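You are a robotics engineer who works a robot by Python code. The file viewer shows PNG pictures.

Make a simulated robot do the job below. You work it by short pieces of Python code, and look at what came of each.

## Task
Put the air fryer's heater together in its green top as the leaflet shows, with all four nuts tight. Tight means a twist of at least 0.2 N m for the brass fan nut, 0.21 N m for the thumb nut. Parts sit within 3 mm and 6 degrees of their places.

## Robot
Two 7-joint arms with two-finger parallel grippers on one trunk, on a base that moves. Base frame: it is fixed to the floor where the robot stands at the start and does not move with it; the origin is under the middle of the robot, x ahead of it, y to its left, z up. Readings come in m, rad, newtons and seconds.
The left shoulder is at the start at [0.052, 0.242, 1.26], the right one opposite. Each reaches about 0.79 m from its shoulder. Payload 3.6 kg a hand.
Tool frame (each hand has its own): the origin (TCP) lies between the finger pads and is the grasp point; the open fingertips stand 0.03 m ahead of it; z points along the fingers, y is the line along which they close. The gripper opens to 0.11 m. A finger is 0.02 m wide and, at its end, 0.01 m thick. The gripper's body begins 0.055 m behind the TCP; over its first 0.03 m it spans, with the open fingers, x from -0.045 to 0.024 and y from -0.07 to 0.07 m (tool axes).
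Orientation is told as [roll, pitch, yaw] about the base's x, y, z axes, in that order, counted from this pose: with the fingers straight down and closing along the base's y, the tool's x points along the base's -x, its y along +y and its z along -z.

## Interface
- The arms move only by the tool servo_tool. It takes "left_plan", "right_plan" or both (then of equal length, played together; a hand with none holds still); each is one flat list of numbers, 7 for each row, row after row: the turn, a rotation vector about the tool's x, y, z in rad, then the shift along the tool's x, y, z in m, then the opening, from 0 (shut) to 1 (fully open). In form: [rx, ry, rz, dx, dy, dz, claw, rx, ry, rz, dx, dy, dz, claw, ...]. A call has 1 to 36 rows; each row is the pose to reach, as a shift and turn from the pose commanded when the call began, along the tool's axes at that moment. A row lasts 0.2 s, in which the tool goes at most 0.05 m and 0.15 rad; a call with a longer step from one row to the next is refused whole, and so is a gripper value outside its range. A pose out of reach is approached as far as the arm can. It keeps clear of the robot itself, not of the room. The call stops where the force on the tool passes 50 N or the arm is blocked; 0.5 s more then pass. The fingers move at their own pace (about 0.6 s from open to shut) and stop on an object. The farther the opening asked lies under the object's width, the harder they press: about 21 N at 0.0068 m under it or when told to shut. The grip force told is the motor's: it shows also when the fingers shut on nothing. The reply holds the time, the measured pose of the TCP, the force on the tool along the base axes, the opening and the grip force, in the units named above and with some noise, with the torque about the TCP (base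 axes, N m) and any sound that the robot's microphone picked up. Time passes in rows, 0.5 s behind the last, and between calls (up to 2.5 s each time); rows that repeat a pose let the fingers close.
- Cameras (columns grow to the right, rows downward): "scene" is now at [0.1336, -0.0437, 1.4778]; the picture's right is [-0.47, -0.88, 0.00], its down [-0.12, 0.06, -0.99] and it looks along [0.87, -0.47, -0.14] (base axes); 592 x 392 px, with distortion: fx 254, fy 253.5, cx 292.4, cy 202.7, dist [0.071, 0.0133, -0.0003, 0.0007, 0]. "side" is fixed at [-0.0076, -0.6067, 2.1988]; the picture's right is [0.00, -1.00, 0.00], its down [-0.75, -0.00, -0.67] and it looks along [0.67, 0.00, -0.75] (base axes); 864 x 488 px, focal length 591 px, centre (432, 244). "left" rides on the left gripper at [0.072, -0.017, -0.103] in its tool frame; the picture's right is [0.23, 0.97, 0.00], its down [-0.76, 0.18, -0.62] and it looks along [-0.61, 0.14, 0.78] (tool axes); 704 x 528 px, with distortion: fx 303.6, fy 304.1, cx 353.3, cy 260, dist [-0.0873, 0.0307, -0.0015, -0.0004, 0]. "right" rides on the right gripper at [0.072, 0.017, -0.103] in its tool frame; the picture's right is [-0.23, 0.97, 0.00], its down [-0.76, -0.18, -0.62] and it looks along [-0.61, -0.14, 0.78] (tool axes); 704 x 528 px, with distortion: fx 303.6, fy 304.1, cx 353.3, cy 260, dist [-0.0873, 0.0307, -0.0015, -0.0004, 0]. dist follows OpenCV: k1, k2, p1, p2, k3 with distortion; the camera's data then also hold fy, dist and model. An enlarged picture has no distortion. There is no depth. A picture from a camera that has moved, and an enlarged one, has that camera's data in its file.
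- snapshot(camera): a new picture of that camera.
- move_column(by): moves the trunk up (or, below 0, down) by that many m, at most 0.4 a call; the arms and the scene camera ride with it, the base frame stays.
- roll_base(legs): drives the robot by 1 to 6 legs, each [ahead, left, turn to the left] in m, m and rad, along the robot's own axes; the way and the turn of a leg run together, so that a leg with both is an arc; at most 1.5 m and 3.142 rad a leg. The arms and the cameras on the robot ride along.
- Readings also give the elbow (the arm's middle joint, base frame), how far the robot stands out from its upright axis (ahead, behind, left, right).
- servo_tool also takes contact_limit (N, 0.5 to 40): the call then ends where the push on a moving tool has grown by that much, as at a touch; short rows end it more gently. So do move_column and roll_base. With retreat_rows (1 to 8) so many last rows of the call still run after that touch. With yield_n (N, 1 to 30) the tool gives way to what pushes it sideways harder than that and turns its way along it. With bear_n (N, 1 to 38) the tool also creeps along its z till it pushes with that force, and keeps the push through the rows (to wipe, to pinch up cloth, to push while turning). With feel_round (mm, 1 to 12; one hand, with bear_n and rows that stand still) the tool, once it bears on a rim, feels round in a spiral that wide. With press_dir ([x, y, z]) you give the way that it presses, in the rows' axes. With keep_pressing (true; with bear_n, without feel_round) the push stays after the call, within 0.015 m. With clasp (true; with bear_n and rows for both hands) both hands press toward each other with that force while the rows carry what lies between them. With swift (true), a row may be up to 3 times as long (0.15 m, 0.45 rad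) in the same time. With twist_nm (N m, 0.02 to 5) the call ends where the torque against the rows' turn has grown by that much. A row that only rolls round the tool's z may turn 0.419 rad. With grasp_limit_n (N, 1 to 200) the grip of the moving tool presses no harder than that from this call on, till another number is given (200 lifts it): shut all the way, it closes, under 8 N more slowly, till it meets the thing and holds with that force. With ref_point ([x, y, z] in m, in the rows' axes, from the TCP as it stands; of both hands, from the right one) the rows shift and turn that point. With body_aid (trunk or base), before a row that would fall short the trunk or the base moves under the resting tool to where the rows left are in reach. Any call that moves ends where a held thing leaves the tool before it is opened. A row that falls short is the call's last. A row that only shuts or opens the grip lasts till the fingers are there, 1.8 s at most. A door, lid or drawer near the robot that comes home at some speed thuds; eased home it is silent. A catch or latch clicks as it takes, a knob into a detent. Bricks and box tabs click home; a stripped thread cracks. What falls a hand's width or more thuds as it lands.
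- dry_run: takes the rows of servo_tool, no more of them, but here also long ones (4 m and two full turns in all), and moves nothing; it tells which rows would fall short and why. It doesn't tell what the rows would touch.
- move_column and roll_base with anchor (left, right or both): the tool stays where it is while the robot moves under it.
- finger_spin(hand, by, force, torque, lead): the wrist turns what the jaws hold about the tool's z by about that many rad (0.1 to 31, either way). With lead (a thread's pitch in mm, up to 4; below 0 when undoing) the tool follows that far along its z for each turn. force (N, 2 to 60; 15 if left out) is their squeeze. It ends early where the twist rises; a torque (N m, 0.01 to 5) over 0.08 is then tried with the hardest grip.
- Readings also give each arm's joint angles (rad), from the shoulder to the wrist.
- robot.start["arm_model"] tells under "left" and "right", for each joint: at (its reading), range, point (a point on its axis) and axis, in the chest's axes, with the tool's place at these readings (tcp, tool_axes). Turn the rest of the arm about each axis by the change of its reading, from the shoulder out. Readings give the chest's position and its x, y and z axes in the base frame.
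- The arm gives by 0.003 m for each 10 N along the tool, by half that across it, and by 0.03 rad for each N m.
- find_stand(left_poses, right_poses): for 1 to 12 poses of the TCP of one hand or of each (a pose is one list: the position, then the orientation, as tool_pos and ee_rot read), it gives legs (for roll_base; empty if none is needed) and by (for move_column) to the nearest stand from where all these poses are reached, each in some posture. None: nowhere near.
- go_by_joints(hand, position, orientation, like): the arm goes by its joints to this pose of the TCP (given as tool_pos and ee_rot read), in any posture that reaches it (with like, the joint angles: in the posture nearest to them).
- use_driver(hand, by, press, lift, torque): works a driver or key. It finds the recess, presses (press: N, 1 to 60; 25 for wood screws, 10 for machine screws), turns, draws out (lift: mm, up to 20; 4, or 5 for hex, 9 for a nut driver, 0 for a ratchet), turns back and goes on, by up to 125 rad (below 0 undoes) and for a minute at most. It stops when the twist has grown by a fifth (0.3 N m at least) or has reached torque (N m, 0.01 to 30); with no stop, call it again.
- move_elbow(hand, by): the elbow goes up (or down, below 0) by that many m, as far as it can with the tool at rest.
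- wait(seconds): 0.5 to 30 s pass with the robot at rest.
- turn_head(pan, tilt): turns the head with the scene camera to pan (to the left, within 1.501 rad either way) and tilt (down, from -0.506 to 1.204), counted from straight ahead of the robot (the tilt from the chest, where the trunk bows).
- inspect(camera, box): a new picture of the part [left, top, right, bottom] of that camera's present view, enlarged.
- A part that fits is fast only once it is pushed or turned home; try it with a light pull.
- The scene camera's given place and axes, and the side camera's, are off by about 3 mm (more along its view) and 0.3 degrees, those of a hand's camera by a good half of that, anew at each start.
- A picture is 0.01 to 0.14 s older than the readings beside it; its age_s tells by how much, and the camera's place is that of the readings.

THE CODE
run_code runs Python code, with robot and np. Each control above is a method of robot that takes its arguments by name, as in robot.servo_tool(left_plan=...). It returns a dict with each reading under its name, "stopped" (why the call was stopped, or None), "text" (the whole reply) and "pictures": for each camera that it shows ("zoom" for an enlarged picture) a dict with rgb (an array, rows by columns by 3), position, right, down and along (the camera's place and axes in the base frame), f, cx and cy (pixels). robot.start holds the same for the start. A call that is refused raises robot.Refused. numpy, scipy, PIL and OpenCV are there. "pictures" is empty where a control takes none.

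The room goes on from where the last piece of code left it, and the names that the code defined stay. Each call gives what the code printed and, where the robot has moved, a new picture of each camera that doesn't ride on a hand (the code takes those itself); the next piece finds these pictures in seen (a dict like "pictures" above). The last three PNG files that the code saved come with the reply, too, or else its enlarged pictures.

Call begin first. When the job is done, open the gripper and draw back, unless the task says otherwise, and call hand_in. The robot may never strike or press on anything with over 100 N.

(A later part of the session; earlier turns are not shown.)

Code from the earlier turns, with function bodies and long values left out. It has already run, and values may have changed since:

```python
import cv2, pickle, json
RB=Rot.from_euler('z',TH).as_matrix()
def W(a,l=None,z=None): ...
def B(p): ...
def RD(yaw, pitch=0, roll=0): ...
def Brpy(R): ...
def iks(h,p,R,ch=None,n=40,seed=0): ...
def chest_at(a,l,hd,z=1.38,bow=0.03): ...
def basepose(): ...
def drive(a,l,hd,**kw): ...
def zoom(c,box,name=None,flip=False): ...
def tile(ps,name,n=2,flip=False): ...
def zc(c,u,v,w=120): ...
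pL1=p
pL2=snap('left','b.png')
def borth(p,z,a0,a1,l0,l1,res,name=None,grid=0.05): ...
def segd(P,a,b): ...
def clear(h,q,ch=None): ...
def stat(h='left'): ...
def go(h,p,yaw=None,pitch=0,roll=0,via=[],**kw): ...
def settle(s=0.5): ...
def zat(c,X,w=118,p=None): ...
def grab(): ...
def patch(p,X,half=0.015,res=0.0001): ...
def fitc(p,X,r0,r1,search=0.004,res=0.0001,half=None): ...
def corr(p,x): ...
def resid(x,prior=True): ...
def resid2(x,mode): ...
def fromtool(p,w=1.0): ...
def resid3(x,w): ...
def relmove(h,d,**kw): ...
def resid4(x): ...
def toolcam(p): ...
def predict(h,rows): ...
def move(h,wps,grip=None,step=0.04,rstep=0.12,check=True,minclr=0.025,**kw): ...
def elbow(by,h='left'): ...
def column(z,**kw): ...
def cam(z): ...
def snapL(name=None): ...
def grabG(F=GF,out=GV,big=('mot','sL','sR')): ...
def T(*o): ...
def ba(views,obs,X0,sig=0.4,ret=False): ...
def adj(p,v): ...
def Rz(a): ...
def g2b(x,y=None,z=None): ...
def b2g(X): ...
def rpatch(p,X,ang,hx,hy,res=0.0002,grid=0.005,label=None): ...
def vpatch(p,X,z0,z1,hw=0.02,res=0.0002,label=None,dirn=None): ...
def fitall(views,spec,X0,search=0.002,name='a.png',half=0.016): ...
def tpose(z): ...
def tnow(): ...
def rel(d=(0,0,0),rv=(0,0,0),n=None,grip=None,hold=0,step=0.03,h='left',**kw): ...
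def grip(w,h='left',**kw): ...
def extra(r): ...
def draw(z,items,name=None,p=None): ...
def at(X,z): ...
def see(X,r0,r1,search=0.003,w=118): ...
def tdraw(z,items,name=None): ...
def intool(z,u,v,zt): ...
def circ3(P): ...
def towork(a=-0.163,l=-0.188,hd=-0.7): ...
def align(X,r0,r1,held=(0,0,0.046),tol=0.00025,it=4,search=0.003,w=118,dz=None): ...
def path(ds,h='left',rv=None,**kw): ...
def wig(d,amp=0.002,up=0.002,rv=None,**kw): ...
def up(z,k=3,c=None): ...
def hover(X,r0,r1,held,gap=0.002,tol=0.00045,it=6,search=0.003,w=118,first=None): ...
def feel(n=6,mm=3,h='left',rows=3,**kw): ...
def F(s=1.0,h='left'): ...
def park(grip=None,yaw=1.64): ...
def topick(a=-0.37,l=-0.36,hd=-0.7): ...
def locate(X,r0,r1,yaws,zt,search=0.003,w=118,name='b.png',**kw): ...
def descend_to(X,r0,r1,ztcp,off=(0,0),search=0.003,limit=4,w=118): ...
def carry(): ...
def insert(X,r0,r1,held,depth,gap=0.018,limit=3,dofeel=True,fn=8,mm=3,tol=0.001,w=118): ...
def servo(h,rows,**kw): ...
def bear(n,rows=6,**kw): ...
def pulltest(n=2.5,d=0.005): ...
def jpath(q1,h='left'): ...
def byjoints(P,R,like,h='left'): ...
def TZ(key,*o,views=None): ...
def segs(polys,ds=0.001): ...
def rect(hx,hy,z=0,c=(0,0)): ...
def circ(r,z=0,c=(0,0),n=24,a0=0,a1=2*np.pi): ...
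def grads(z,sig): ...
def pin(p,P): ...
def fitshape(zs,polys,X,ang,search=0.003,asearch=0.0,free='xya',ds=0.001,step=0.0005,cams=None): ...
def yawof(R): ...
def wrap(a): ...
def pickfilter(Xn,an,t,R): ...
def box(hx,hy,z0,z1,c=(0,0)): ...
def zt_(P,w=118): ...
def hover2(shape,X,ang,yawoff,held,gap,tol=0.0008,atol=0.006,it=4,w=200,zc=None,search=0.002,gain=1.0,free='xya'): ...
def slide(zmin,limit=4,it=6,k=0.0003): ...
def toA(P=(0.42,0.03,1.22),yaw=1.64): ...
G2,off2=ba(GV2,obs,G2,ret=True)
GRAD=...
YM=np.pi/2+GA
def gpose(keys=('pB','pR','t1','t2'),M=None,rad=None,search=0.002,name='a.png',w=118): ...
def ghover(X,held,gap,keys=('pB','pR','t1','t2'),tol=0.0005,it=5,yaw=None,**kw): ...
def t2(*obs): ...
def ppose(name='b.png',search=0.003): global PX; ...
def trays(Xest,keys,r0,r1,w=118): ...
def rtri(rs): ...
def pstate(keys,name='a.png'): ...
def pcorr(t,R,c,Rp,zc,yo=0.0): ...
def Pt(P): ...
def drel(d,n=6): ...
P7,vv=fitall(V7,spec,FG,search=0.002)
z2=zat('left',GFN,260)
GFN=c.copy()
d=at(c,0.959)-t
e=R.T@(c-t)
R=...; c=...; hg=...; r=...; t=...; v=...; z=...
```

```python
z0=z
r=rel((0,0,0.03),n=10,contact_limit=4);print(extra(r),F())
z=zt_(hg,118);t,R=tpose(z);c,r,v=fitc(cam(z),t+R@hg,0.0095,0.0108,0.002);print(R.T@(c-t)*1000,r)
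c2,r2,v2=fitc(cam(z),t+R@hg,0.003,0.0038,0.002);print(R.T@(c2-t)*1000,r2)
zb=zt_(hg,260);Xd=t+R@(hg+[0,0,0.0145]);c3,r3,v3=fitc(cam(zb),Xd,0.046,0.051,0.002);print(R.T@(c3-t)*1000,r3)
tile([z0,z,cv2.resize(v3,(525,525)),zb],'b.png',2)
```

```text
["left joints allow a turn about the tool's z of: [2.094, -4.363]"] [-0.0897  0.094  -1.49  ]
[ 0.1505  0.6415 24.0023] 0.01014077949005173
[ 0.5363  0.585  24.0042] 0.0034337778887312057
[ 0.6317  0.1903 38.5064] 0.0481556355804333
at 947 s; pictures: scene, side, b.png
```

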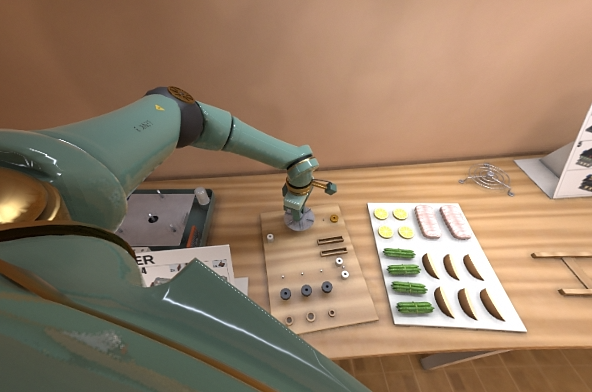

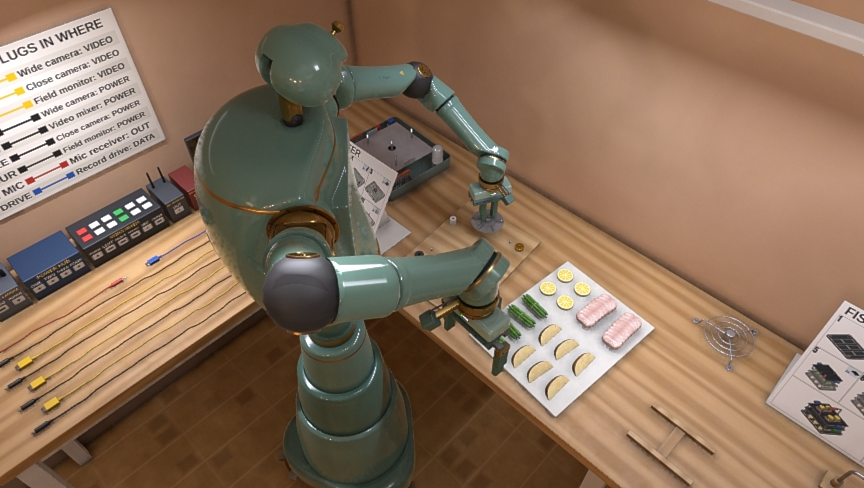

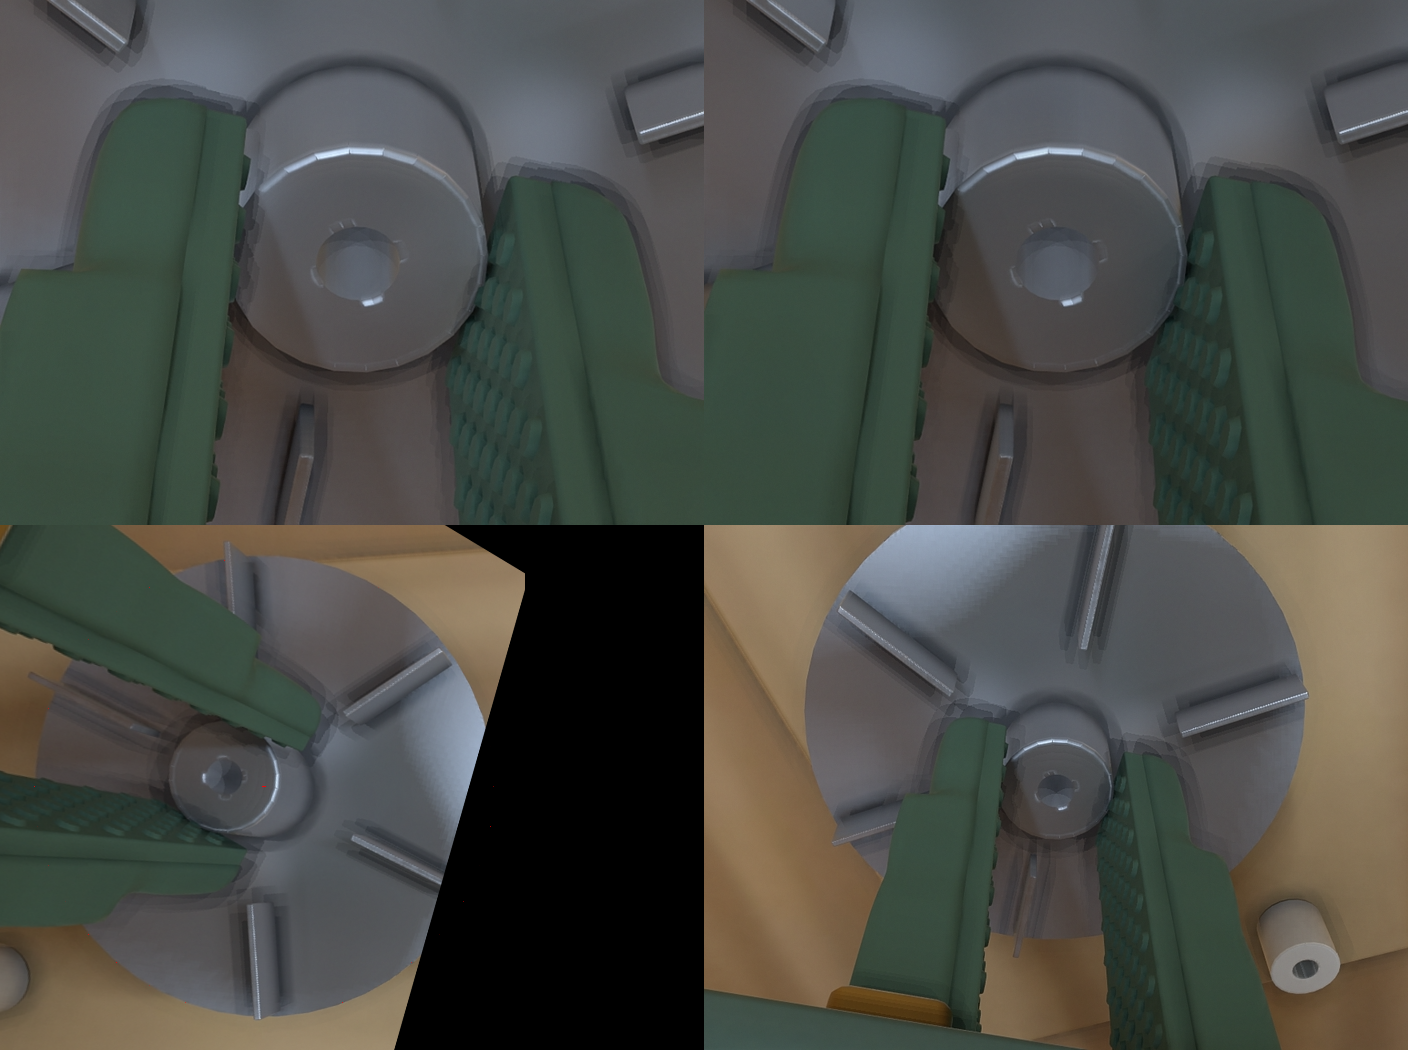

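```python
hb=np.array([0.0005,0.0003,0.0515])
go('left',(0.39,-0.15,1.14),YM,via=[(W(0.3756,-0.2674,1.10),None)],step=0.03)
go('left',at(G2['sh'],1.085),YM,via=[(W(0.404,0.12,1.14),None)],step=0.03);stat()
for k in ('pB','pL','pR','t1','t2'): G2[k]=(G2[k]+P7[k])/2
t,R,d=ghover(G2['sh'],hb,0.004,tol=0.0006,yaw=YM)
tile([zt_(hg,118),snapL()],'b.png',2);stat()
```

```text
left B [0.4034 0.1686 1.0855] rpy [-0.001 -0.008  1.485] F [-0.2  0.8 -0.8] w 0.0202 gf 20.9 q [ 1.59  1.79 -2.18  1.55 -1.88  1.14 -1.51] clr [0.203 0.153 0.137 0.183] chz 1.4552
gpose res [-0.   0.2  0.3 -0.1 -0.4  0.1  0.1 -0.4] dx [ 0.12 -0.18 -0.19 -0.13 -0.43  1.33]
ghover [ -0.16  -0.93 -37.57] tilt [0.0032 0.0079] yaw 1.4870
gpose res [ 0.2 -0.  -0.1 -0.3 -0.2  0.2  0.1  0.3] dx [-0.05 -0.42 -0.21  0.27  0.28 -0.6 ]
ghover [-0.75  1.   -4.69] tilt [ 0.0022 -0.0025] yaw 1.4870
gpose res [ 0.1  0.1  0.  -0.4 -0.5  0.3  0.3  0.2] dx [-1.53  0.76  0.49  0.28  0.14 -0.35]
ghover [-0.19 -0.18 -4.6 ] tilt [ 0.0021 -0.0022] yaw 1.4871
left B [0.4057 0.1682 1.052 ] rpy [-0.002  0.002  1.487] F [ 0.6 -0.3 -1.6] w 0.0202 gf 21.0 q [ 1.56  1.7  -2.32  1.46 -1.71  0.95 -1.48] clr [0.204 0.145 0.13  0.184] chz 1.4574
at 956 s; pictures: scene, side, a.png, b.png
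```

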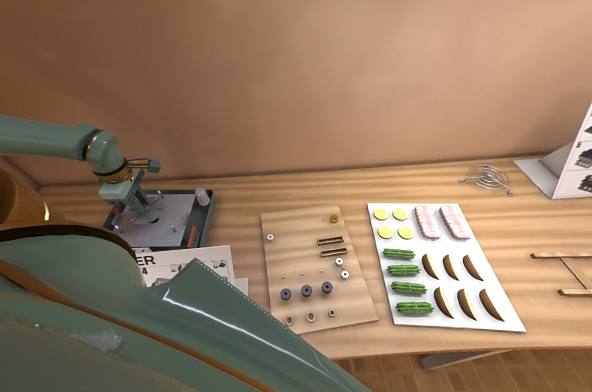

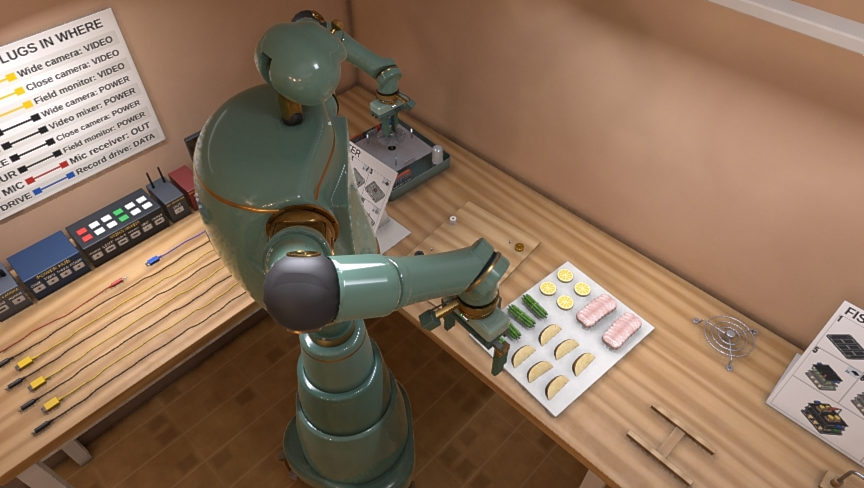

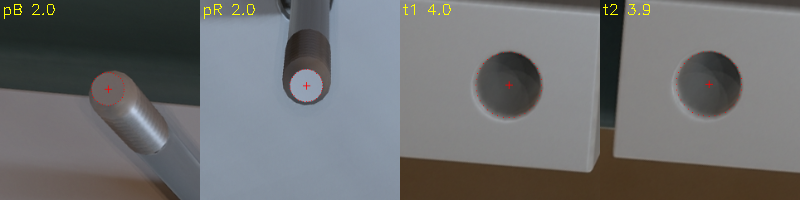

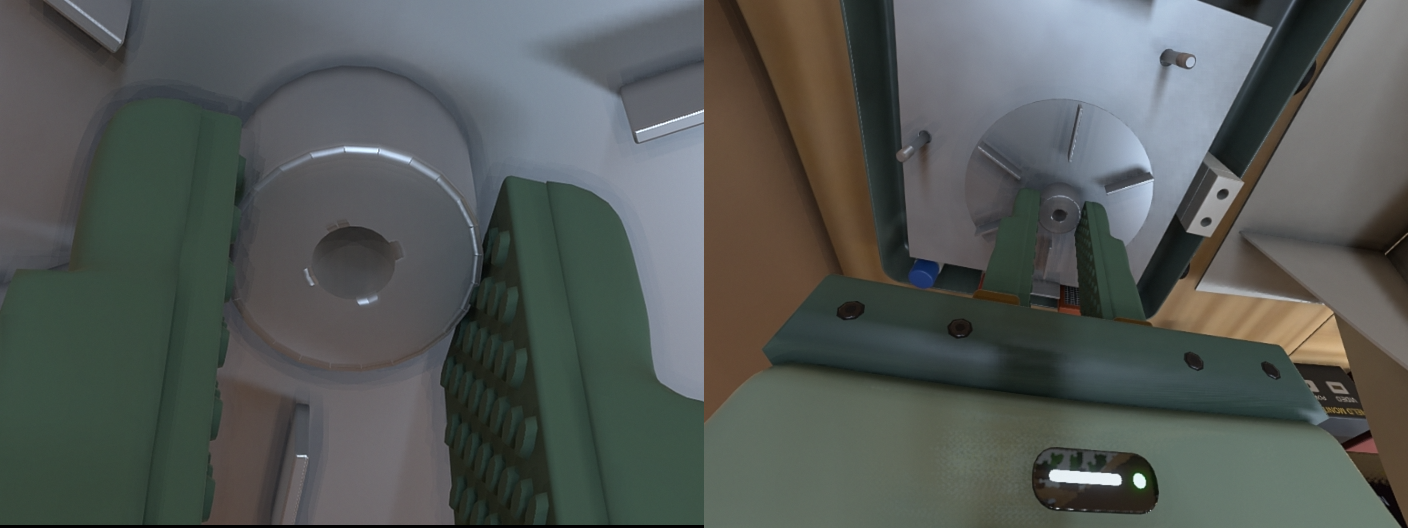

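```python
drel((0,0,-0.05))
r=rel((-0.0001,-0.0001,-0.016),n=16,contact_limit=3);print(extra(r));print(F(),tnow()[0])
z1=zt_(hg,118)
if not r['stopped']:
    t=slide(1.004,limit=4);print(t,F())
t,R=gpose();print(t,G2['sh']-(t+R@hb))
tile([z1,zt_(hg,118)],'b.png',2);stat()
```

```text
["left joints allow a turn about the tool's z of: [1.396, -4.363]"]
[-0.4426 -0.1735 -2.16  ] [0.4055 0.1687 1.0362]
STOPPED: stopped in row 2 (left hand): the force on the tool changed by as much as was asked; the commanded pose now li
slide z 1.0369 [-0.4  0.9 -1.8]
STOPPED: stopped in row 3 (left hand): the force on the tool changed by as much as was asked; the commanded pose now li
slide z 1.0367 [ 0.1  0.3 -1.6]
[0.4045 0.1678 1.0367] [-0.3935  0.4124 -1.58  ]
gpose res [-0.   0.   0.   0.  -0.2 -0.1  0.1 -0.1] dx [ 0.33  0.03 -0.33 -0.06 -0.19  0.7 ]
[0.4048 0.1678 1.0364] [-0.0002  0.0008  0.0113]
left B [0.4039 0.1683 1.037 ] rpy [0.001 0.007 1.485] F [-0.6  0.4 -2. ] w 0.0203 gf 20.6 q [ 1.52  1.62 -2.38  1.4  -1.58  0.83 -1.49] clr [0.207 0.144 0.127 0.186] chz 1.4616
at 967 s; pictures: scene, side, a.png, b.png
```

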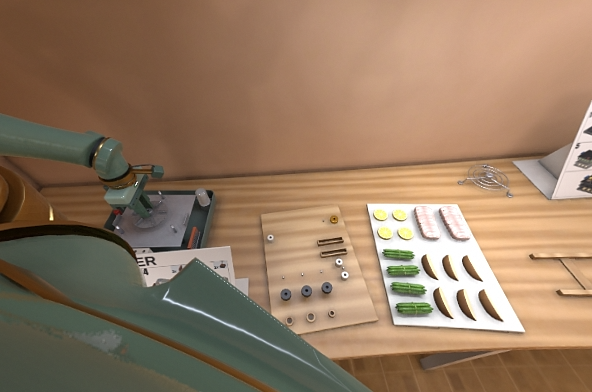

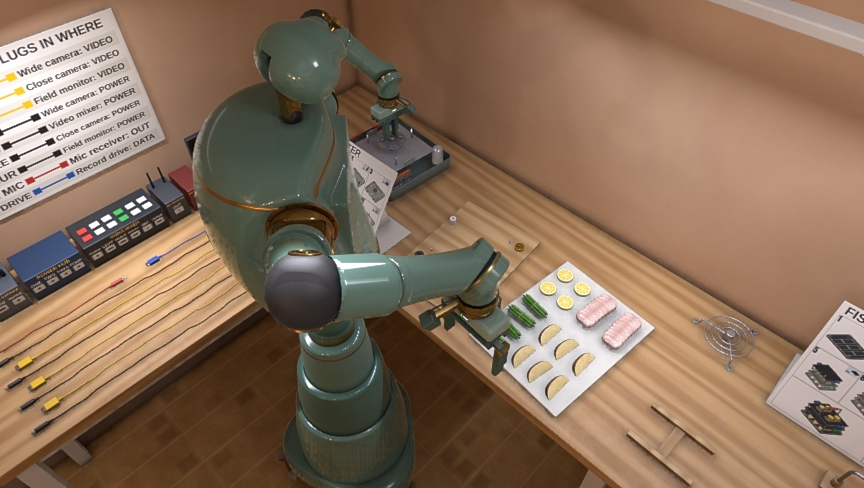

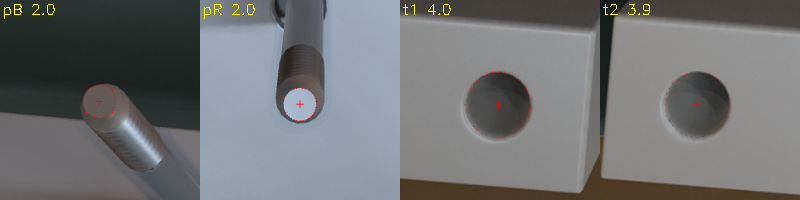

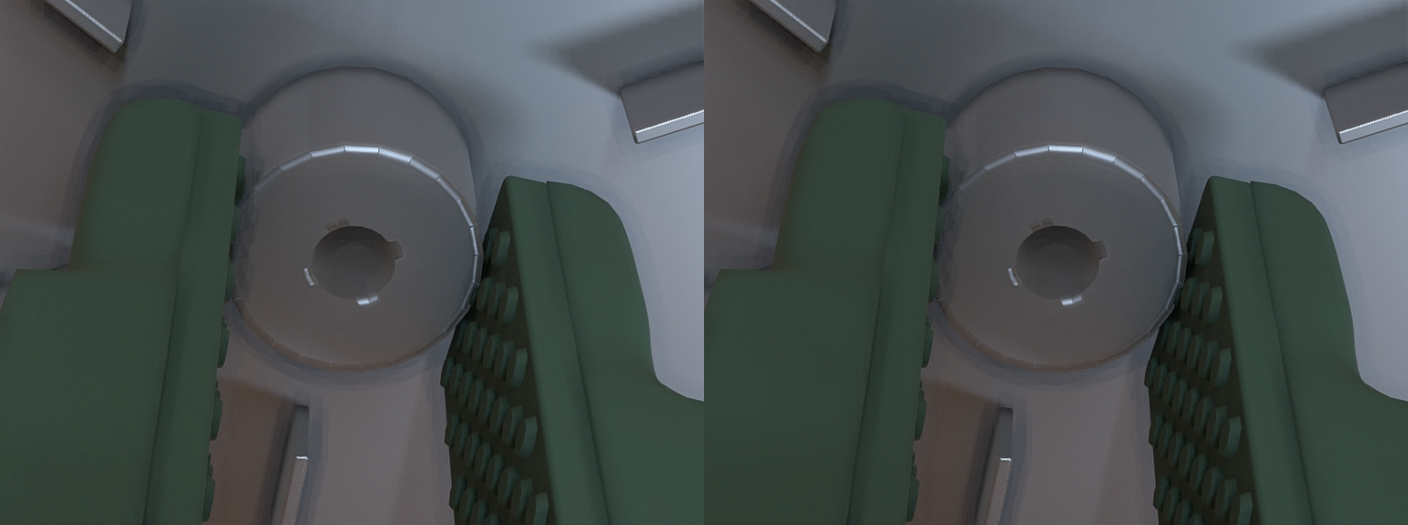

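```python
rv=np.cross(R[:,2],[0,0,-1.]);d=G2['sh']-(t+R@np.array([0.0005,0.0004,0.04]));d=d-np.cross(rv,R@np.array([0,0,0.04]));print(rv,d)
rel((d[0],d[1],-0.001),rv=rv,n=2);print(F(),tnow()[0])
r=rel((0,0,-0.031),n=30,contact_limit=6);print(extra(r));print(F(),tnow()[0])
t,R=gpose();print(t,G2['sh']-(t+R@hb),R[:,2])
tile([zt_(hg,118)],'b.png',2);stat()
```

```text
[0.0068 0.0002 0.    ] [-0.0001  0.0004 -0.0002]
[-0.0892 -0.486  -1.42  ] [0.4054 0.1684 1.0348]
STOPPED: stopped in row 27 (left hand): the force on the tool changed by as much as was asked; the commanded pose now l
["left joints allow a turn about the tool's z of: [1.396, -4.538]", "stopped in row 27 (left hand): the force on the tool changed by as much as was asked; the commanded pose now lies on the row's line, as far along as the tool got"]
[ 0.2064 -0.2453 -1.78  ] [0.4053 0.1686 1.0112]
gpose res [ 0.1  0.2  0.2 -0.1 -0.4 -0.  -0.  -0.1] dx [-0.62 -0.02 -0.67 -0.06 -0.55  0.55]
[0.4047 0.1685 1.0105] [ 0.     -0.0004  0.0372] [ 0.0005  0.0014 -1.    ]
left B [0.4051 0.1689 1.0121] rpy [ 0.001 -0.003  1.486] F [-0.7 -0.5 -2.6] w 0.0203 gf 20.7 q [ 1.43  1.53 -2.42  1.34 -1.42  0.7  -1.5 ] clr [0.201 0.137 0.121 0.181] chz 1.4577
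at 976 s; pictures: scene, side, a.png, b.png
```

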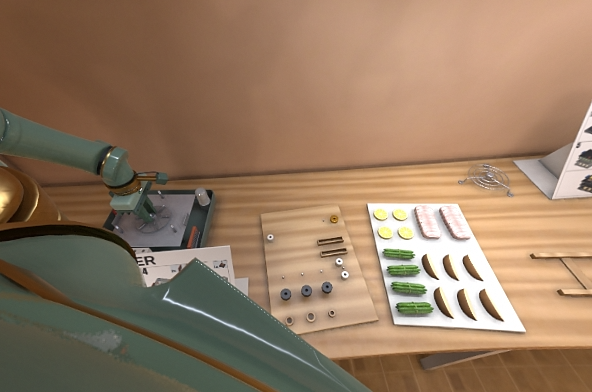

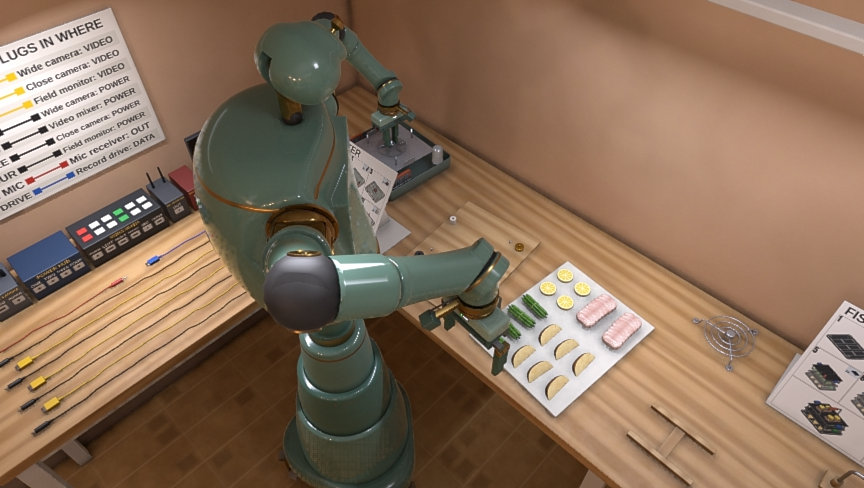

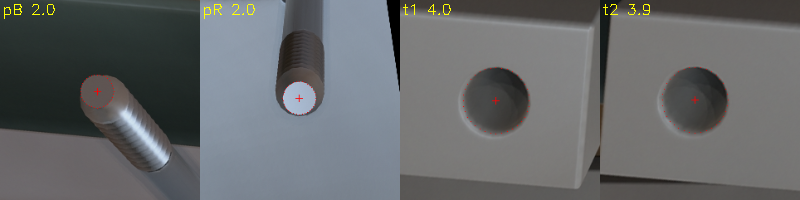

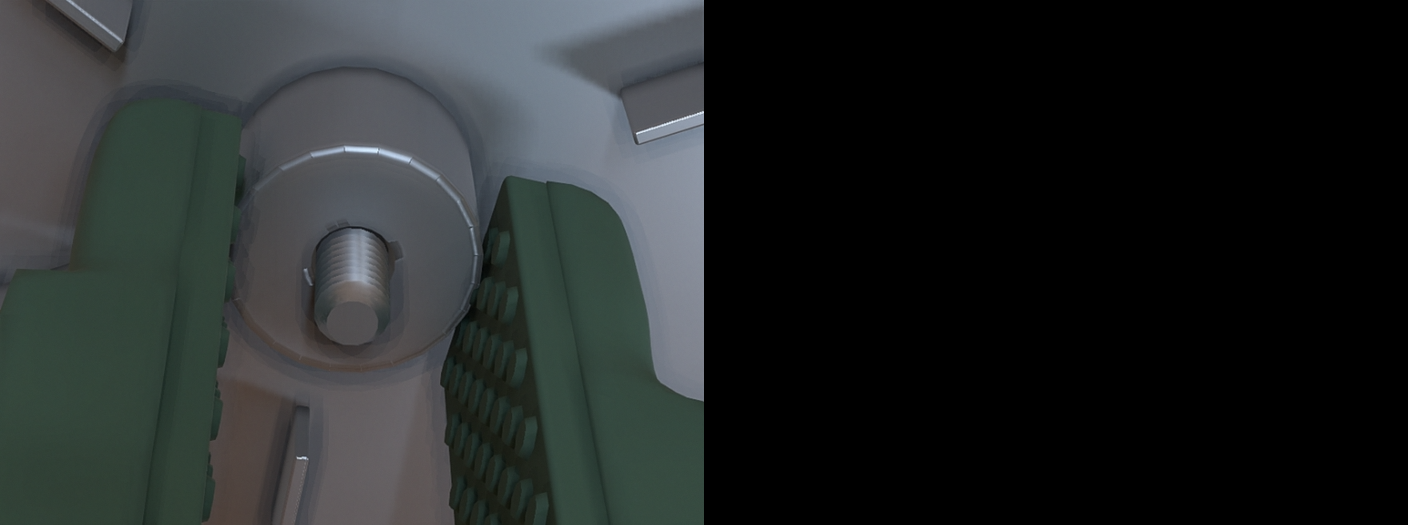

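```python
r=bear(5);print(extra(r));t,R=gpose(name=None);print(t)
z1=zt_(hg,118)
rel((0,0,0.0012));print(F())
grip(0.026);settle(0.5);rel((0,0,0.03),n=4,contact_limit=3);grip(0.05)
FG2={k:G2[k] for k in ('pB','pL','pR','sh','t1','t2')};FG2['hub']=at(G2['sh'],0.986)
V8=[]
for P,yaw in [((0.404,0.168,1.07),YM),((0.404,0.168,1.07),3.0)]:
    go('left',P,yaw,grip=0.07/0.11);grabG(FG2,V8,big=())
spec={k:(k,*GRAD[k]) for k in ('pB','pL','pR','sh')};spec['hub']=('hub',0.0095,0.0108)
P8,vv=fitall(V8,spec,FG2,search=0.002)
for k in P8: print(k,P8[k],((P8[k]-FG2[k])*1000).round(1))
tile([z1,V8[0]['full']],'b.png',2);stat()
```

```text
bear 5 [-0.5294  0.0478  3.08  ] [0.4051 0.1683 1.011 ]
['left_mean force: [-0.35, 0.4, 3.08]', 'right_mean force: [0.11, 0.18, 0.05]', "left joints allow a turn about the tool's z of: [1.396, -4.538]"]
gpose res [ 0.   0.2  0.3 -0.1 -0.4 -0.1 -0.1 -0.1] dx [-0.6  -0.02 -0.69 -0.19 -1.    0.29]
[0.4045 0.1683 1.0103]
[-0.4655  0.6616  0.86  ]
['full', 'pB', 'pL', 'pR', 'sh', 't1', 't2', 'hub']
['full', 'pL', 'pR', 'sh', 't1', 't2', 'hub']
ba rms 0.08 bad []
pB [0.4891 0.1607 1.0016] [-0.4 -0.2  0.3]
pL [0.3679 0.2481 0.9974] [-0.7  3.3 -3.9]
pR [0.3558 0.0986 0.999 ] [-0.6  0.4 -2.3]
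sh [0.4045 0.1669 0.9978] [ 0.2 -0.8  1.6]
hub [0.4044 0.1669 0.9886] [ 0.1 -0.8  2.6]
left B [0.4032 0.166  1.0711] rpy [ 0.005 -0.002  2.999] F [-0.4  0.7  0.2] w 0.0704 gf 0.1 q [ 1.42  1.73 -2.13  1.51 -1.74  1.    0.03] clr [0.212 0.153 0.132 0.263] chz 1.4584
at 988 s; pictures: scene, side, a.png, b.png
```

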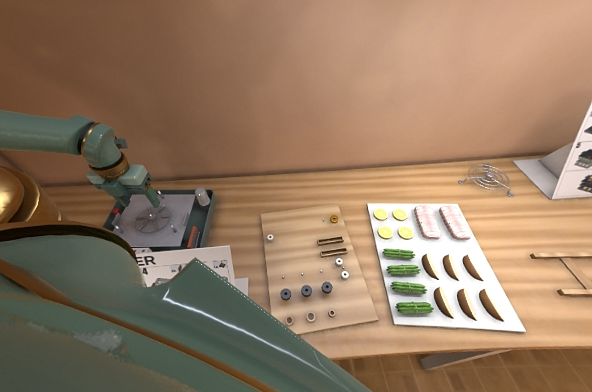

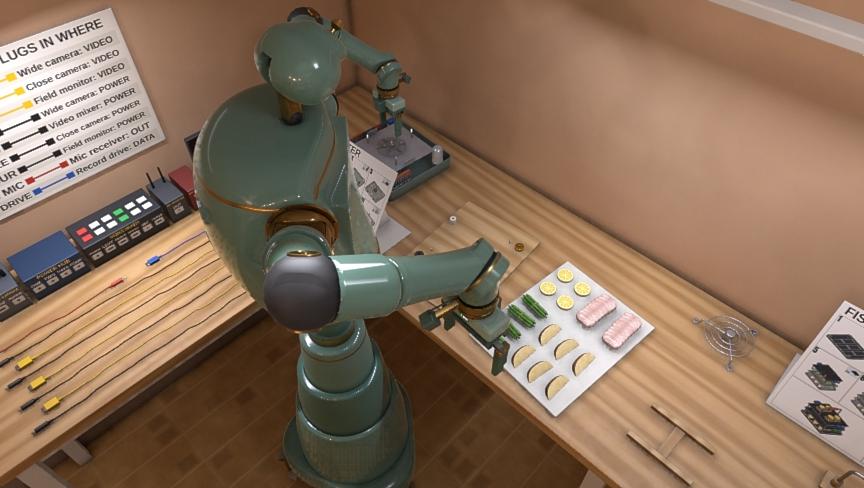

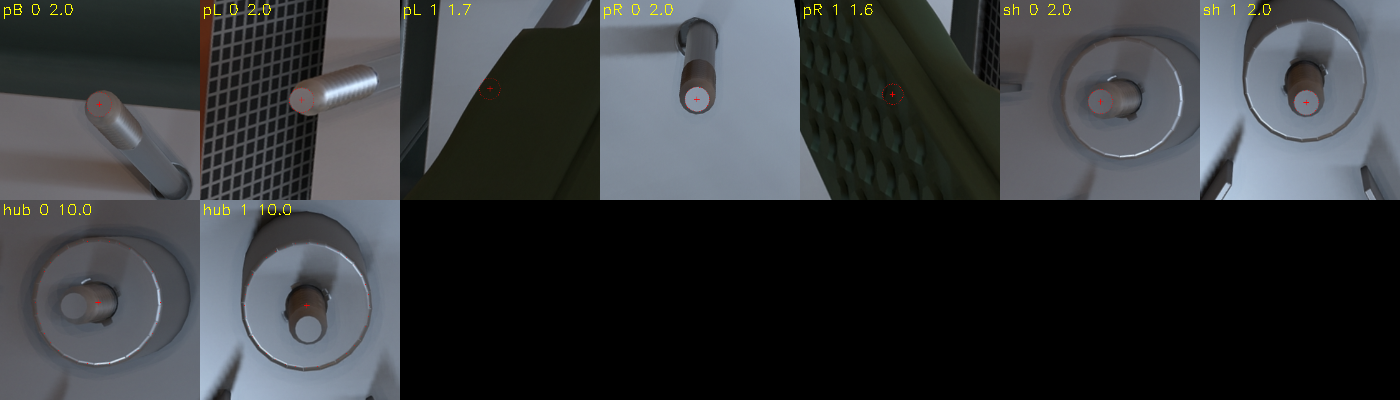

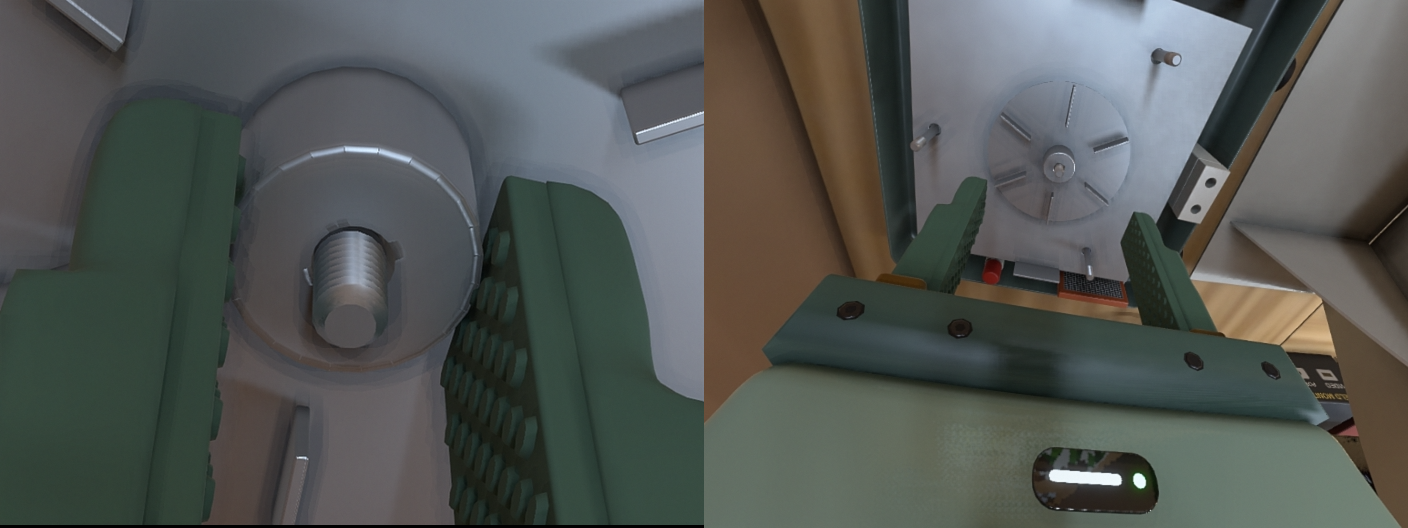

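```python
BN=np.array([0.3842,-0.3861,0.9246])
go('left',(0.40,0.05,1.17),1.9,via=[(W(0.404,0.166,1.13),None)]);toA()
go('left',at(BN,1.01),1.64,via=[(W(0.39,-0.30,1.15),RD(1.64))],grip=0.06/0.11);settle();stat()
VB=[{'b':zat('left',BN,100)}]
go('left',at(BN,1.01),2.9);settle();VB.append({'b':zat('left',BN,100)})
tile([v['b'] for v in VB],'b.png',2)
PB_,vv=fitall(VB,{'b':('b',0.0028,0.004)},{'b':BN},0.003);print(PB_)
tile([rpatch(adj(VB[i]['b'],vv[i]),PB_['b'],0,0.018,0.018,res=0.00008) for i in range(2)]+[vpatch(adj(VB[i]['b'],vv[i]),PB_['b'],0.905,0.935,0.02,0.0001) for i in range(2)],'c.png',2)
```

```text
left B [0.3992 0.05   1.17  ] rpy [-0.006 -0.001  1.894] F [-0.4  0.4  0.5] w 0.0704 gf 0.0 q [ 1.34  1.74 -1.68  1.87 -2.06  1.45 -0.83] clr [0.224 0.203 0.14  0.228] chz 1.4564
left B [ 0.3869 -0.388   1.0122] rpy [0.005 0.    1.646] F [ 0.7  0.5 -0.4] w 0.0604 gf 0.0 q [ 1.15  0.26 -1.66  0.68 -2.06  1.33 -0.7 ] clr [0.121 0.122 0.252 0.375] chz 1.4616
ba rms 0.0 bad []
{'b': array([ 0.3851, -0.386 ,  0.9248])}
at 997 s; pictures: scene, side, b.png, a.png, c.png
```

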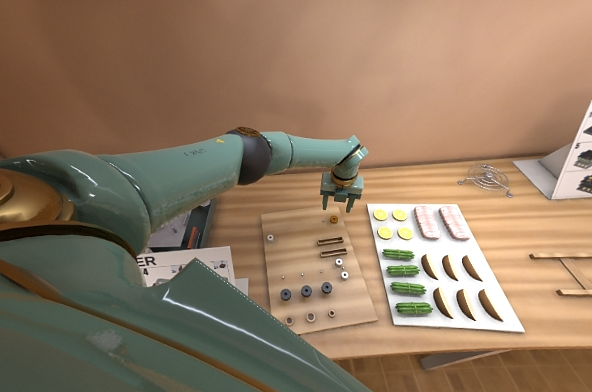

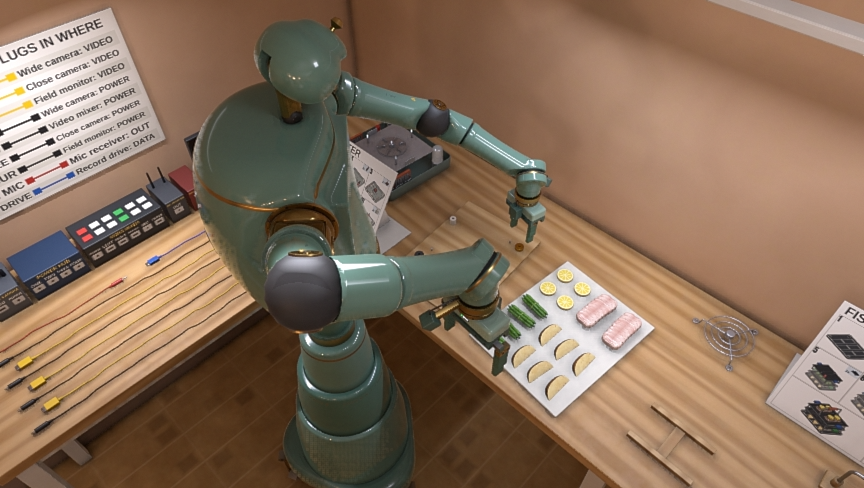

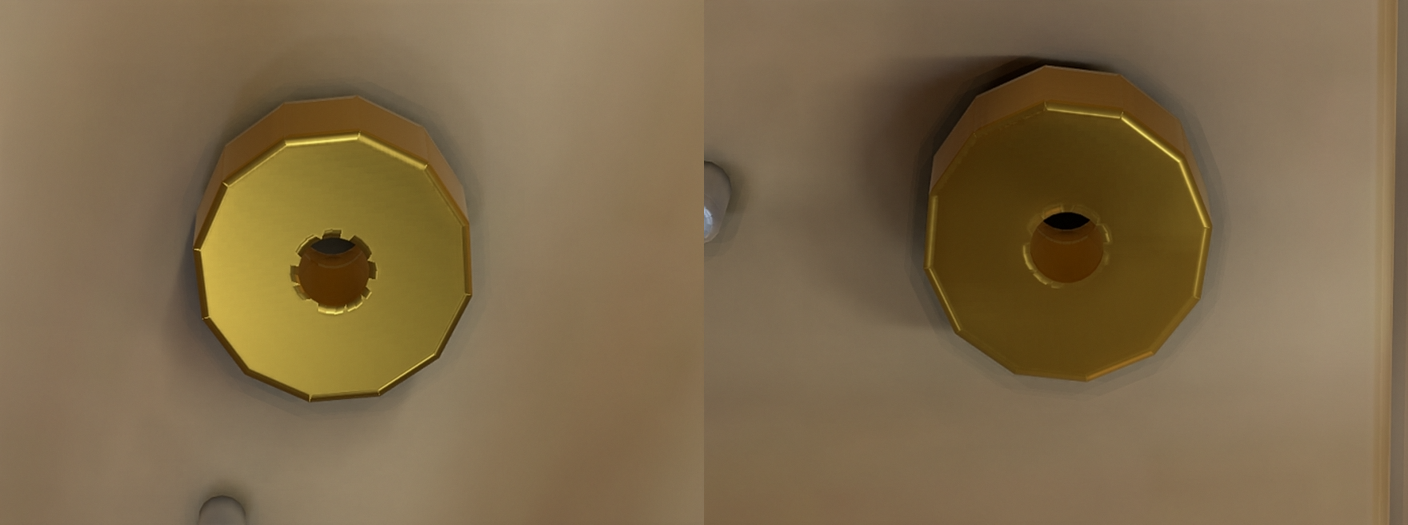

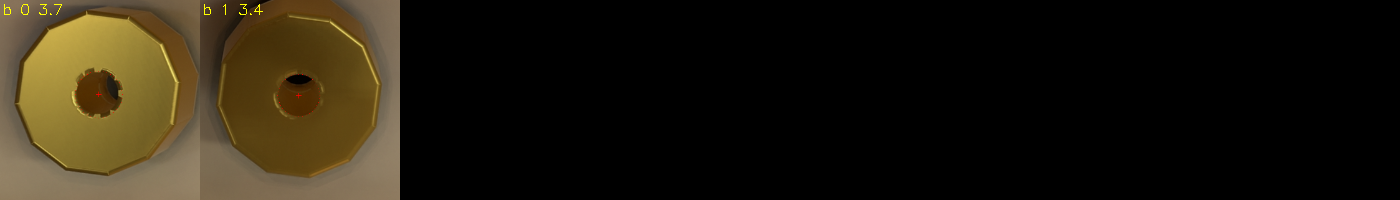

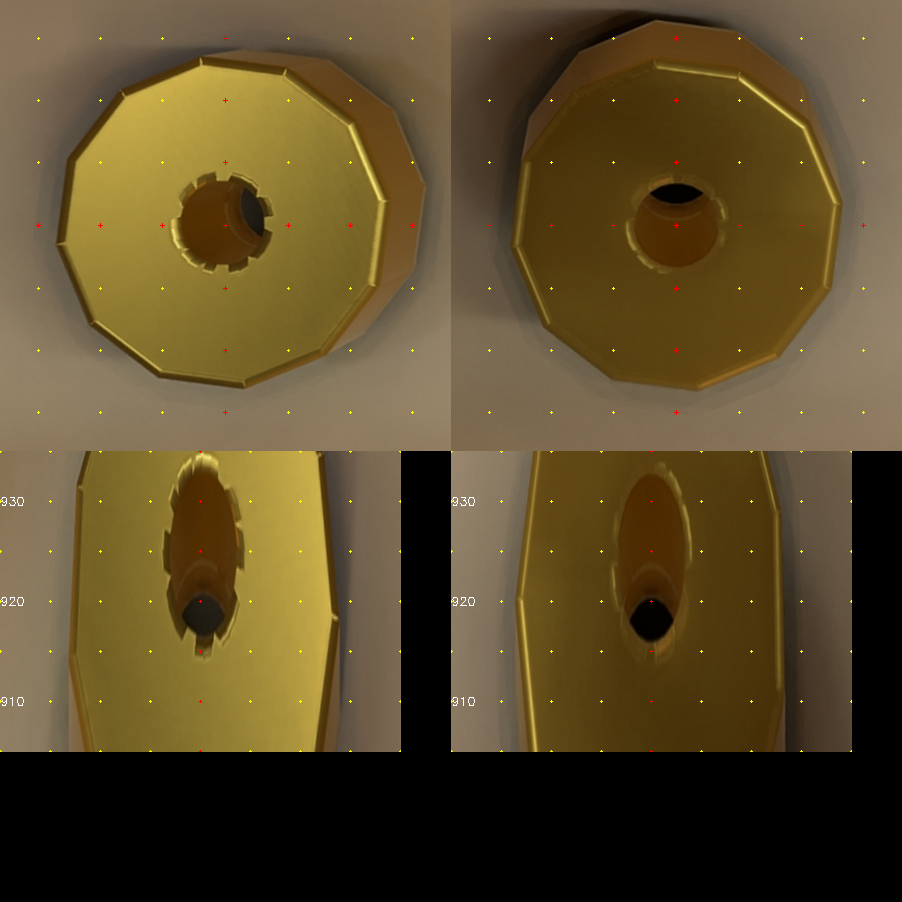

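```python
ims=[]
for p in (pL1,pL2):
    im=p['rgb'][::-1,::-1]
    ims.append(cv2.resize(im[528-300:528-20,704-560:704-170],None,fx=3.5,fy=3.5,interpolation=cv2.INTER_LANCZOS4))
tile(ims[:1],'a.png',1)
print(B(pL1['position']),pL1['along']@RB, pL1.get('tool'))
```

```text
[-0.2104  0.0646  1.2231] [ 0.9468  0.1366 -0.2915] None
at 997 s; pictures: a.png
```

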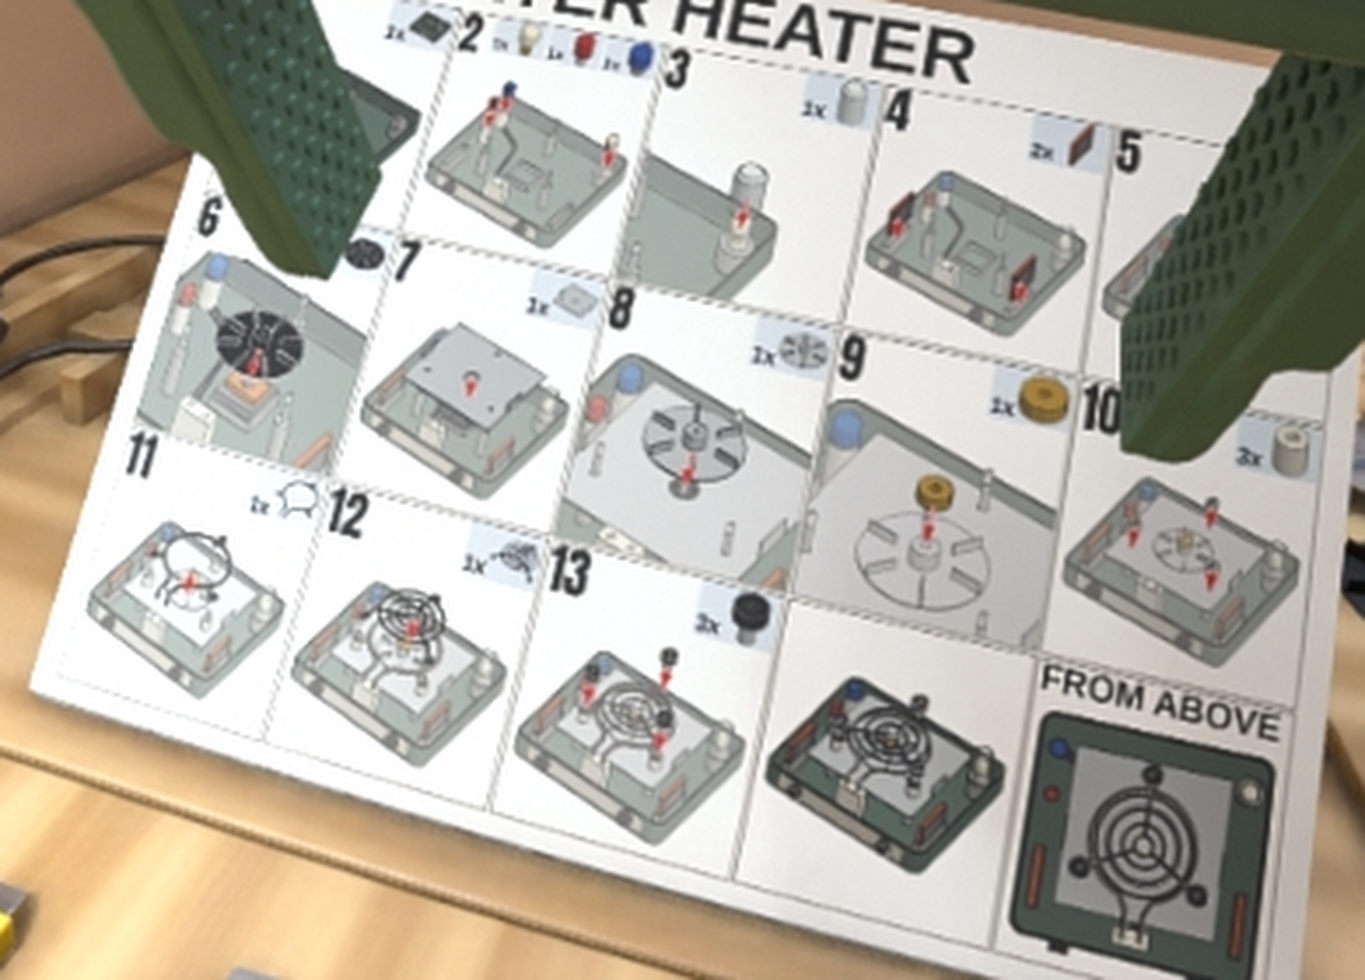

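```python
BN=PB_['b'].copy()
def ngon(n,rc,z=0): 
    a=np.arange(n+1)*2*np.pi/n;return [[(rc*np.cos(x),rc*np.sin(x),z) for x in a]]
X,an,vis=fitshape([v['b'] for v in VB],ngon(12,0.0131),BN,0.139,search=0.001,asearch=0.03,free='xyza',cams=[adj(VB[i]['b'],vv[i]) for i in range(2)],ds=0.0006);print(X,an);tile(vis,'b.png',2)
YB=an+np.pi/12+2*np.pi/6;print(YB)
go('left',at(BN,1.0),YB,grip=0.036/0.11);stat()
try: drel((0,0,-0.06));print('ok')
except AssertionError as e: print(e)
```

```text
[ 0.3849 -0.386   0.925 ] 0.1364110732515909
1.4454080122473378
left B [ 0.3847 -0.3872  1.0008] rpy [-0.002  0.006  1.448] F [-0.5  0.5  0.3] w 0.0362 gf 0.0 q [ 1.14  0.25 -1.7   0.66 -2.01  1.28 -0.89] clr [0.117 0.118 0.249 0.363] chz 1.4616
left hand would fall short: row 5, 6 (row 5: the arm is stretched; short by 0.011 m and 0.0 rad; the last pose is in reach with the trunk moved by -0.1 m; with body_aid the robot looks for a place from which the rows are in reach)
at 1000 s; pictures: scene, side, b.png
```

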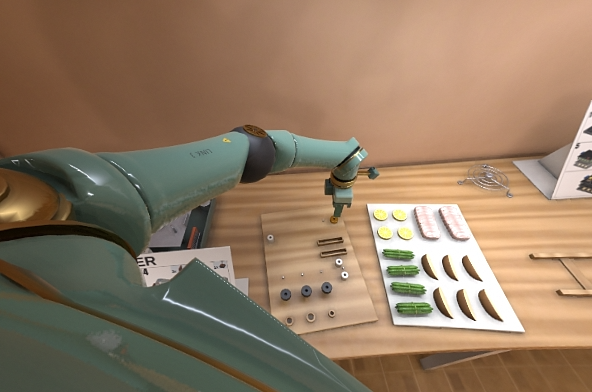

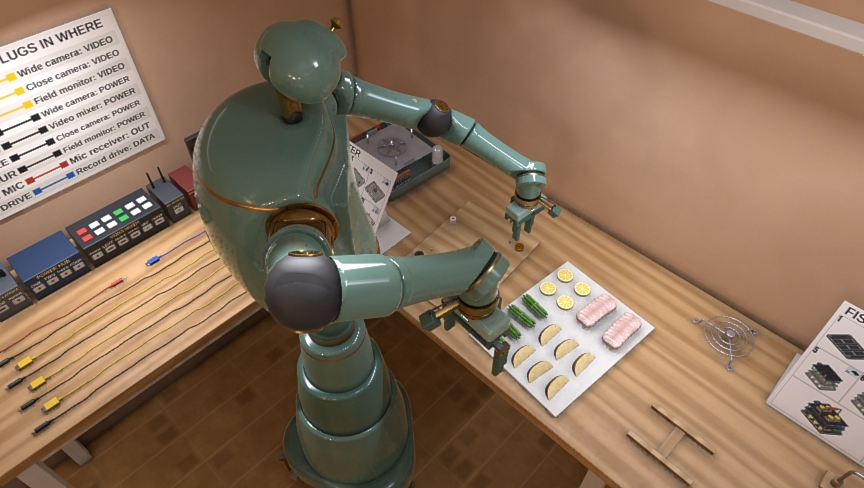

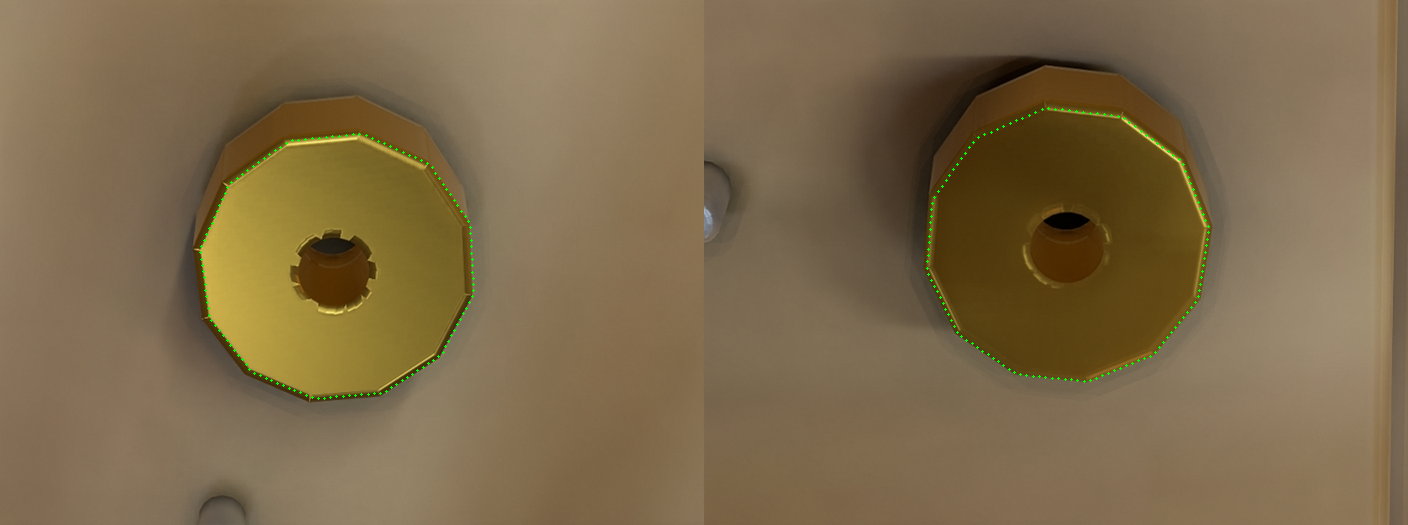

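```python
column(1.40,anchor='left');stat();drel((0,0,-0.06))
def seepoly(X,poly,ang,search=0.002,asearch=0.02,w=118,free='xya'):
    z=zat('left',X,w);Xn,an,vis=fitshape(z,poly,X,ang,search=search,asearch=asearch,free=free,ds=0.0006);t,R=tpose(z);return Xn,an,t,R,vis[0],z
def polydown(X,poly,ang,ztcp,yoff,limit=3):
    for zz_ in (ztcp+0.018,ztcp):
        settle(0.5);X,ang,t,R,v,z=seepoly(X,poly,ang)
        d=at(X,zz_)-t;rv=np.cross(R[:,2],[0,0,-1.]);rv=rv if np.linalg.norm(rv)>0.004 else rv*0
        dy=wrap(ang+yoff-Brpy(RB@R)[2]);rv=rv+[0,0,dy if abs(dy)>0.005 else 0]
        d=d-np.cross(rv,R@np.array([0,0,0.022]))
        r=rel(d,rv=rv,n=max(2,int(abs(d[2])/0.006)),contact_limit=limit)
    settle(0.5);X,ang,t,R,v,z=seepoly(X,poly,ang);print('in tool',(R.T@(X-t)*1000).round(2),'dyaw %.3f'%wrap(ang+yoff-Brpy(RB@R)[2]),t,F(0.6).round(1))
    return X,ang,t,R,v,z
N12=ngon(12,0.0131)
X,an,t,R,v,z=polydown(X,N12,an,0.9445,np.pi/12+np.pi/3)
tile([v],'b.png',1)
```

```text
left B [ 0.3834 -0.3864  1.0018] rpy [-0.002  0.004  1.452] F [-0.1 -0.9  0.4] w 0.0362 gf 0.0 q [ 1.28  0.4  -1.72  1.   -2.08  1.4  -0.76] clr [0.096 0.112 0.249 0.364] chz 1.3969
in tool [-0.66  0.05 20.21] dyaw 0.007 [ 0.3847 -0.3866  0.9453] [-0.2  0.  -0.2]
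at 1007 s; pictures: scene, side, b.png
```

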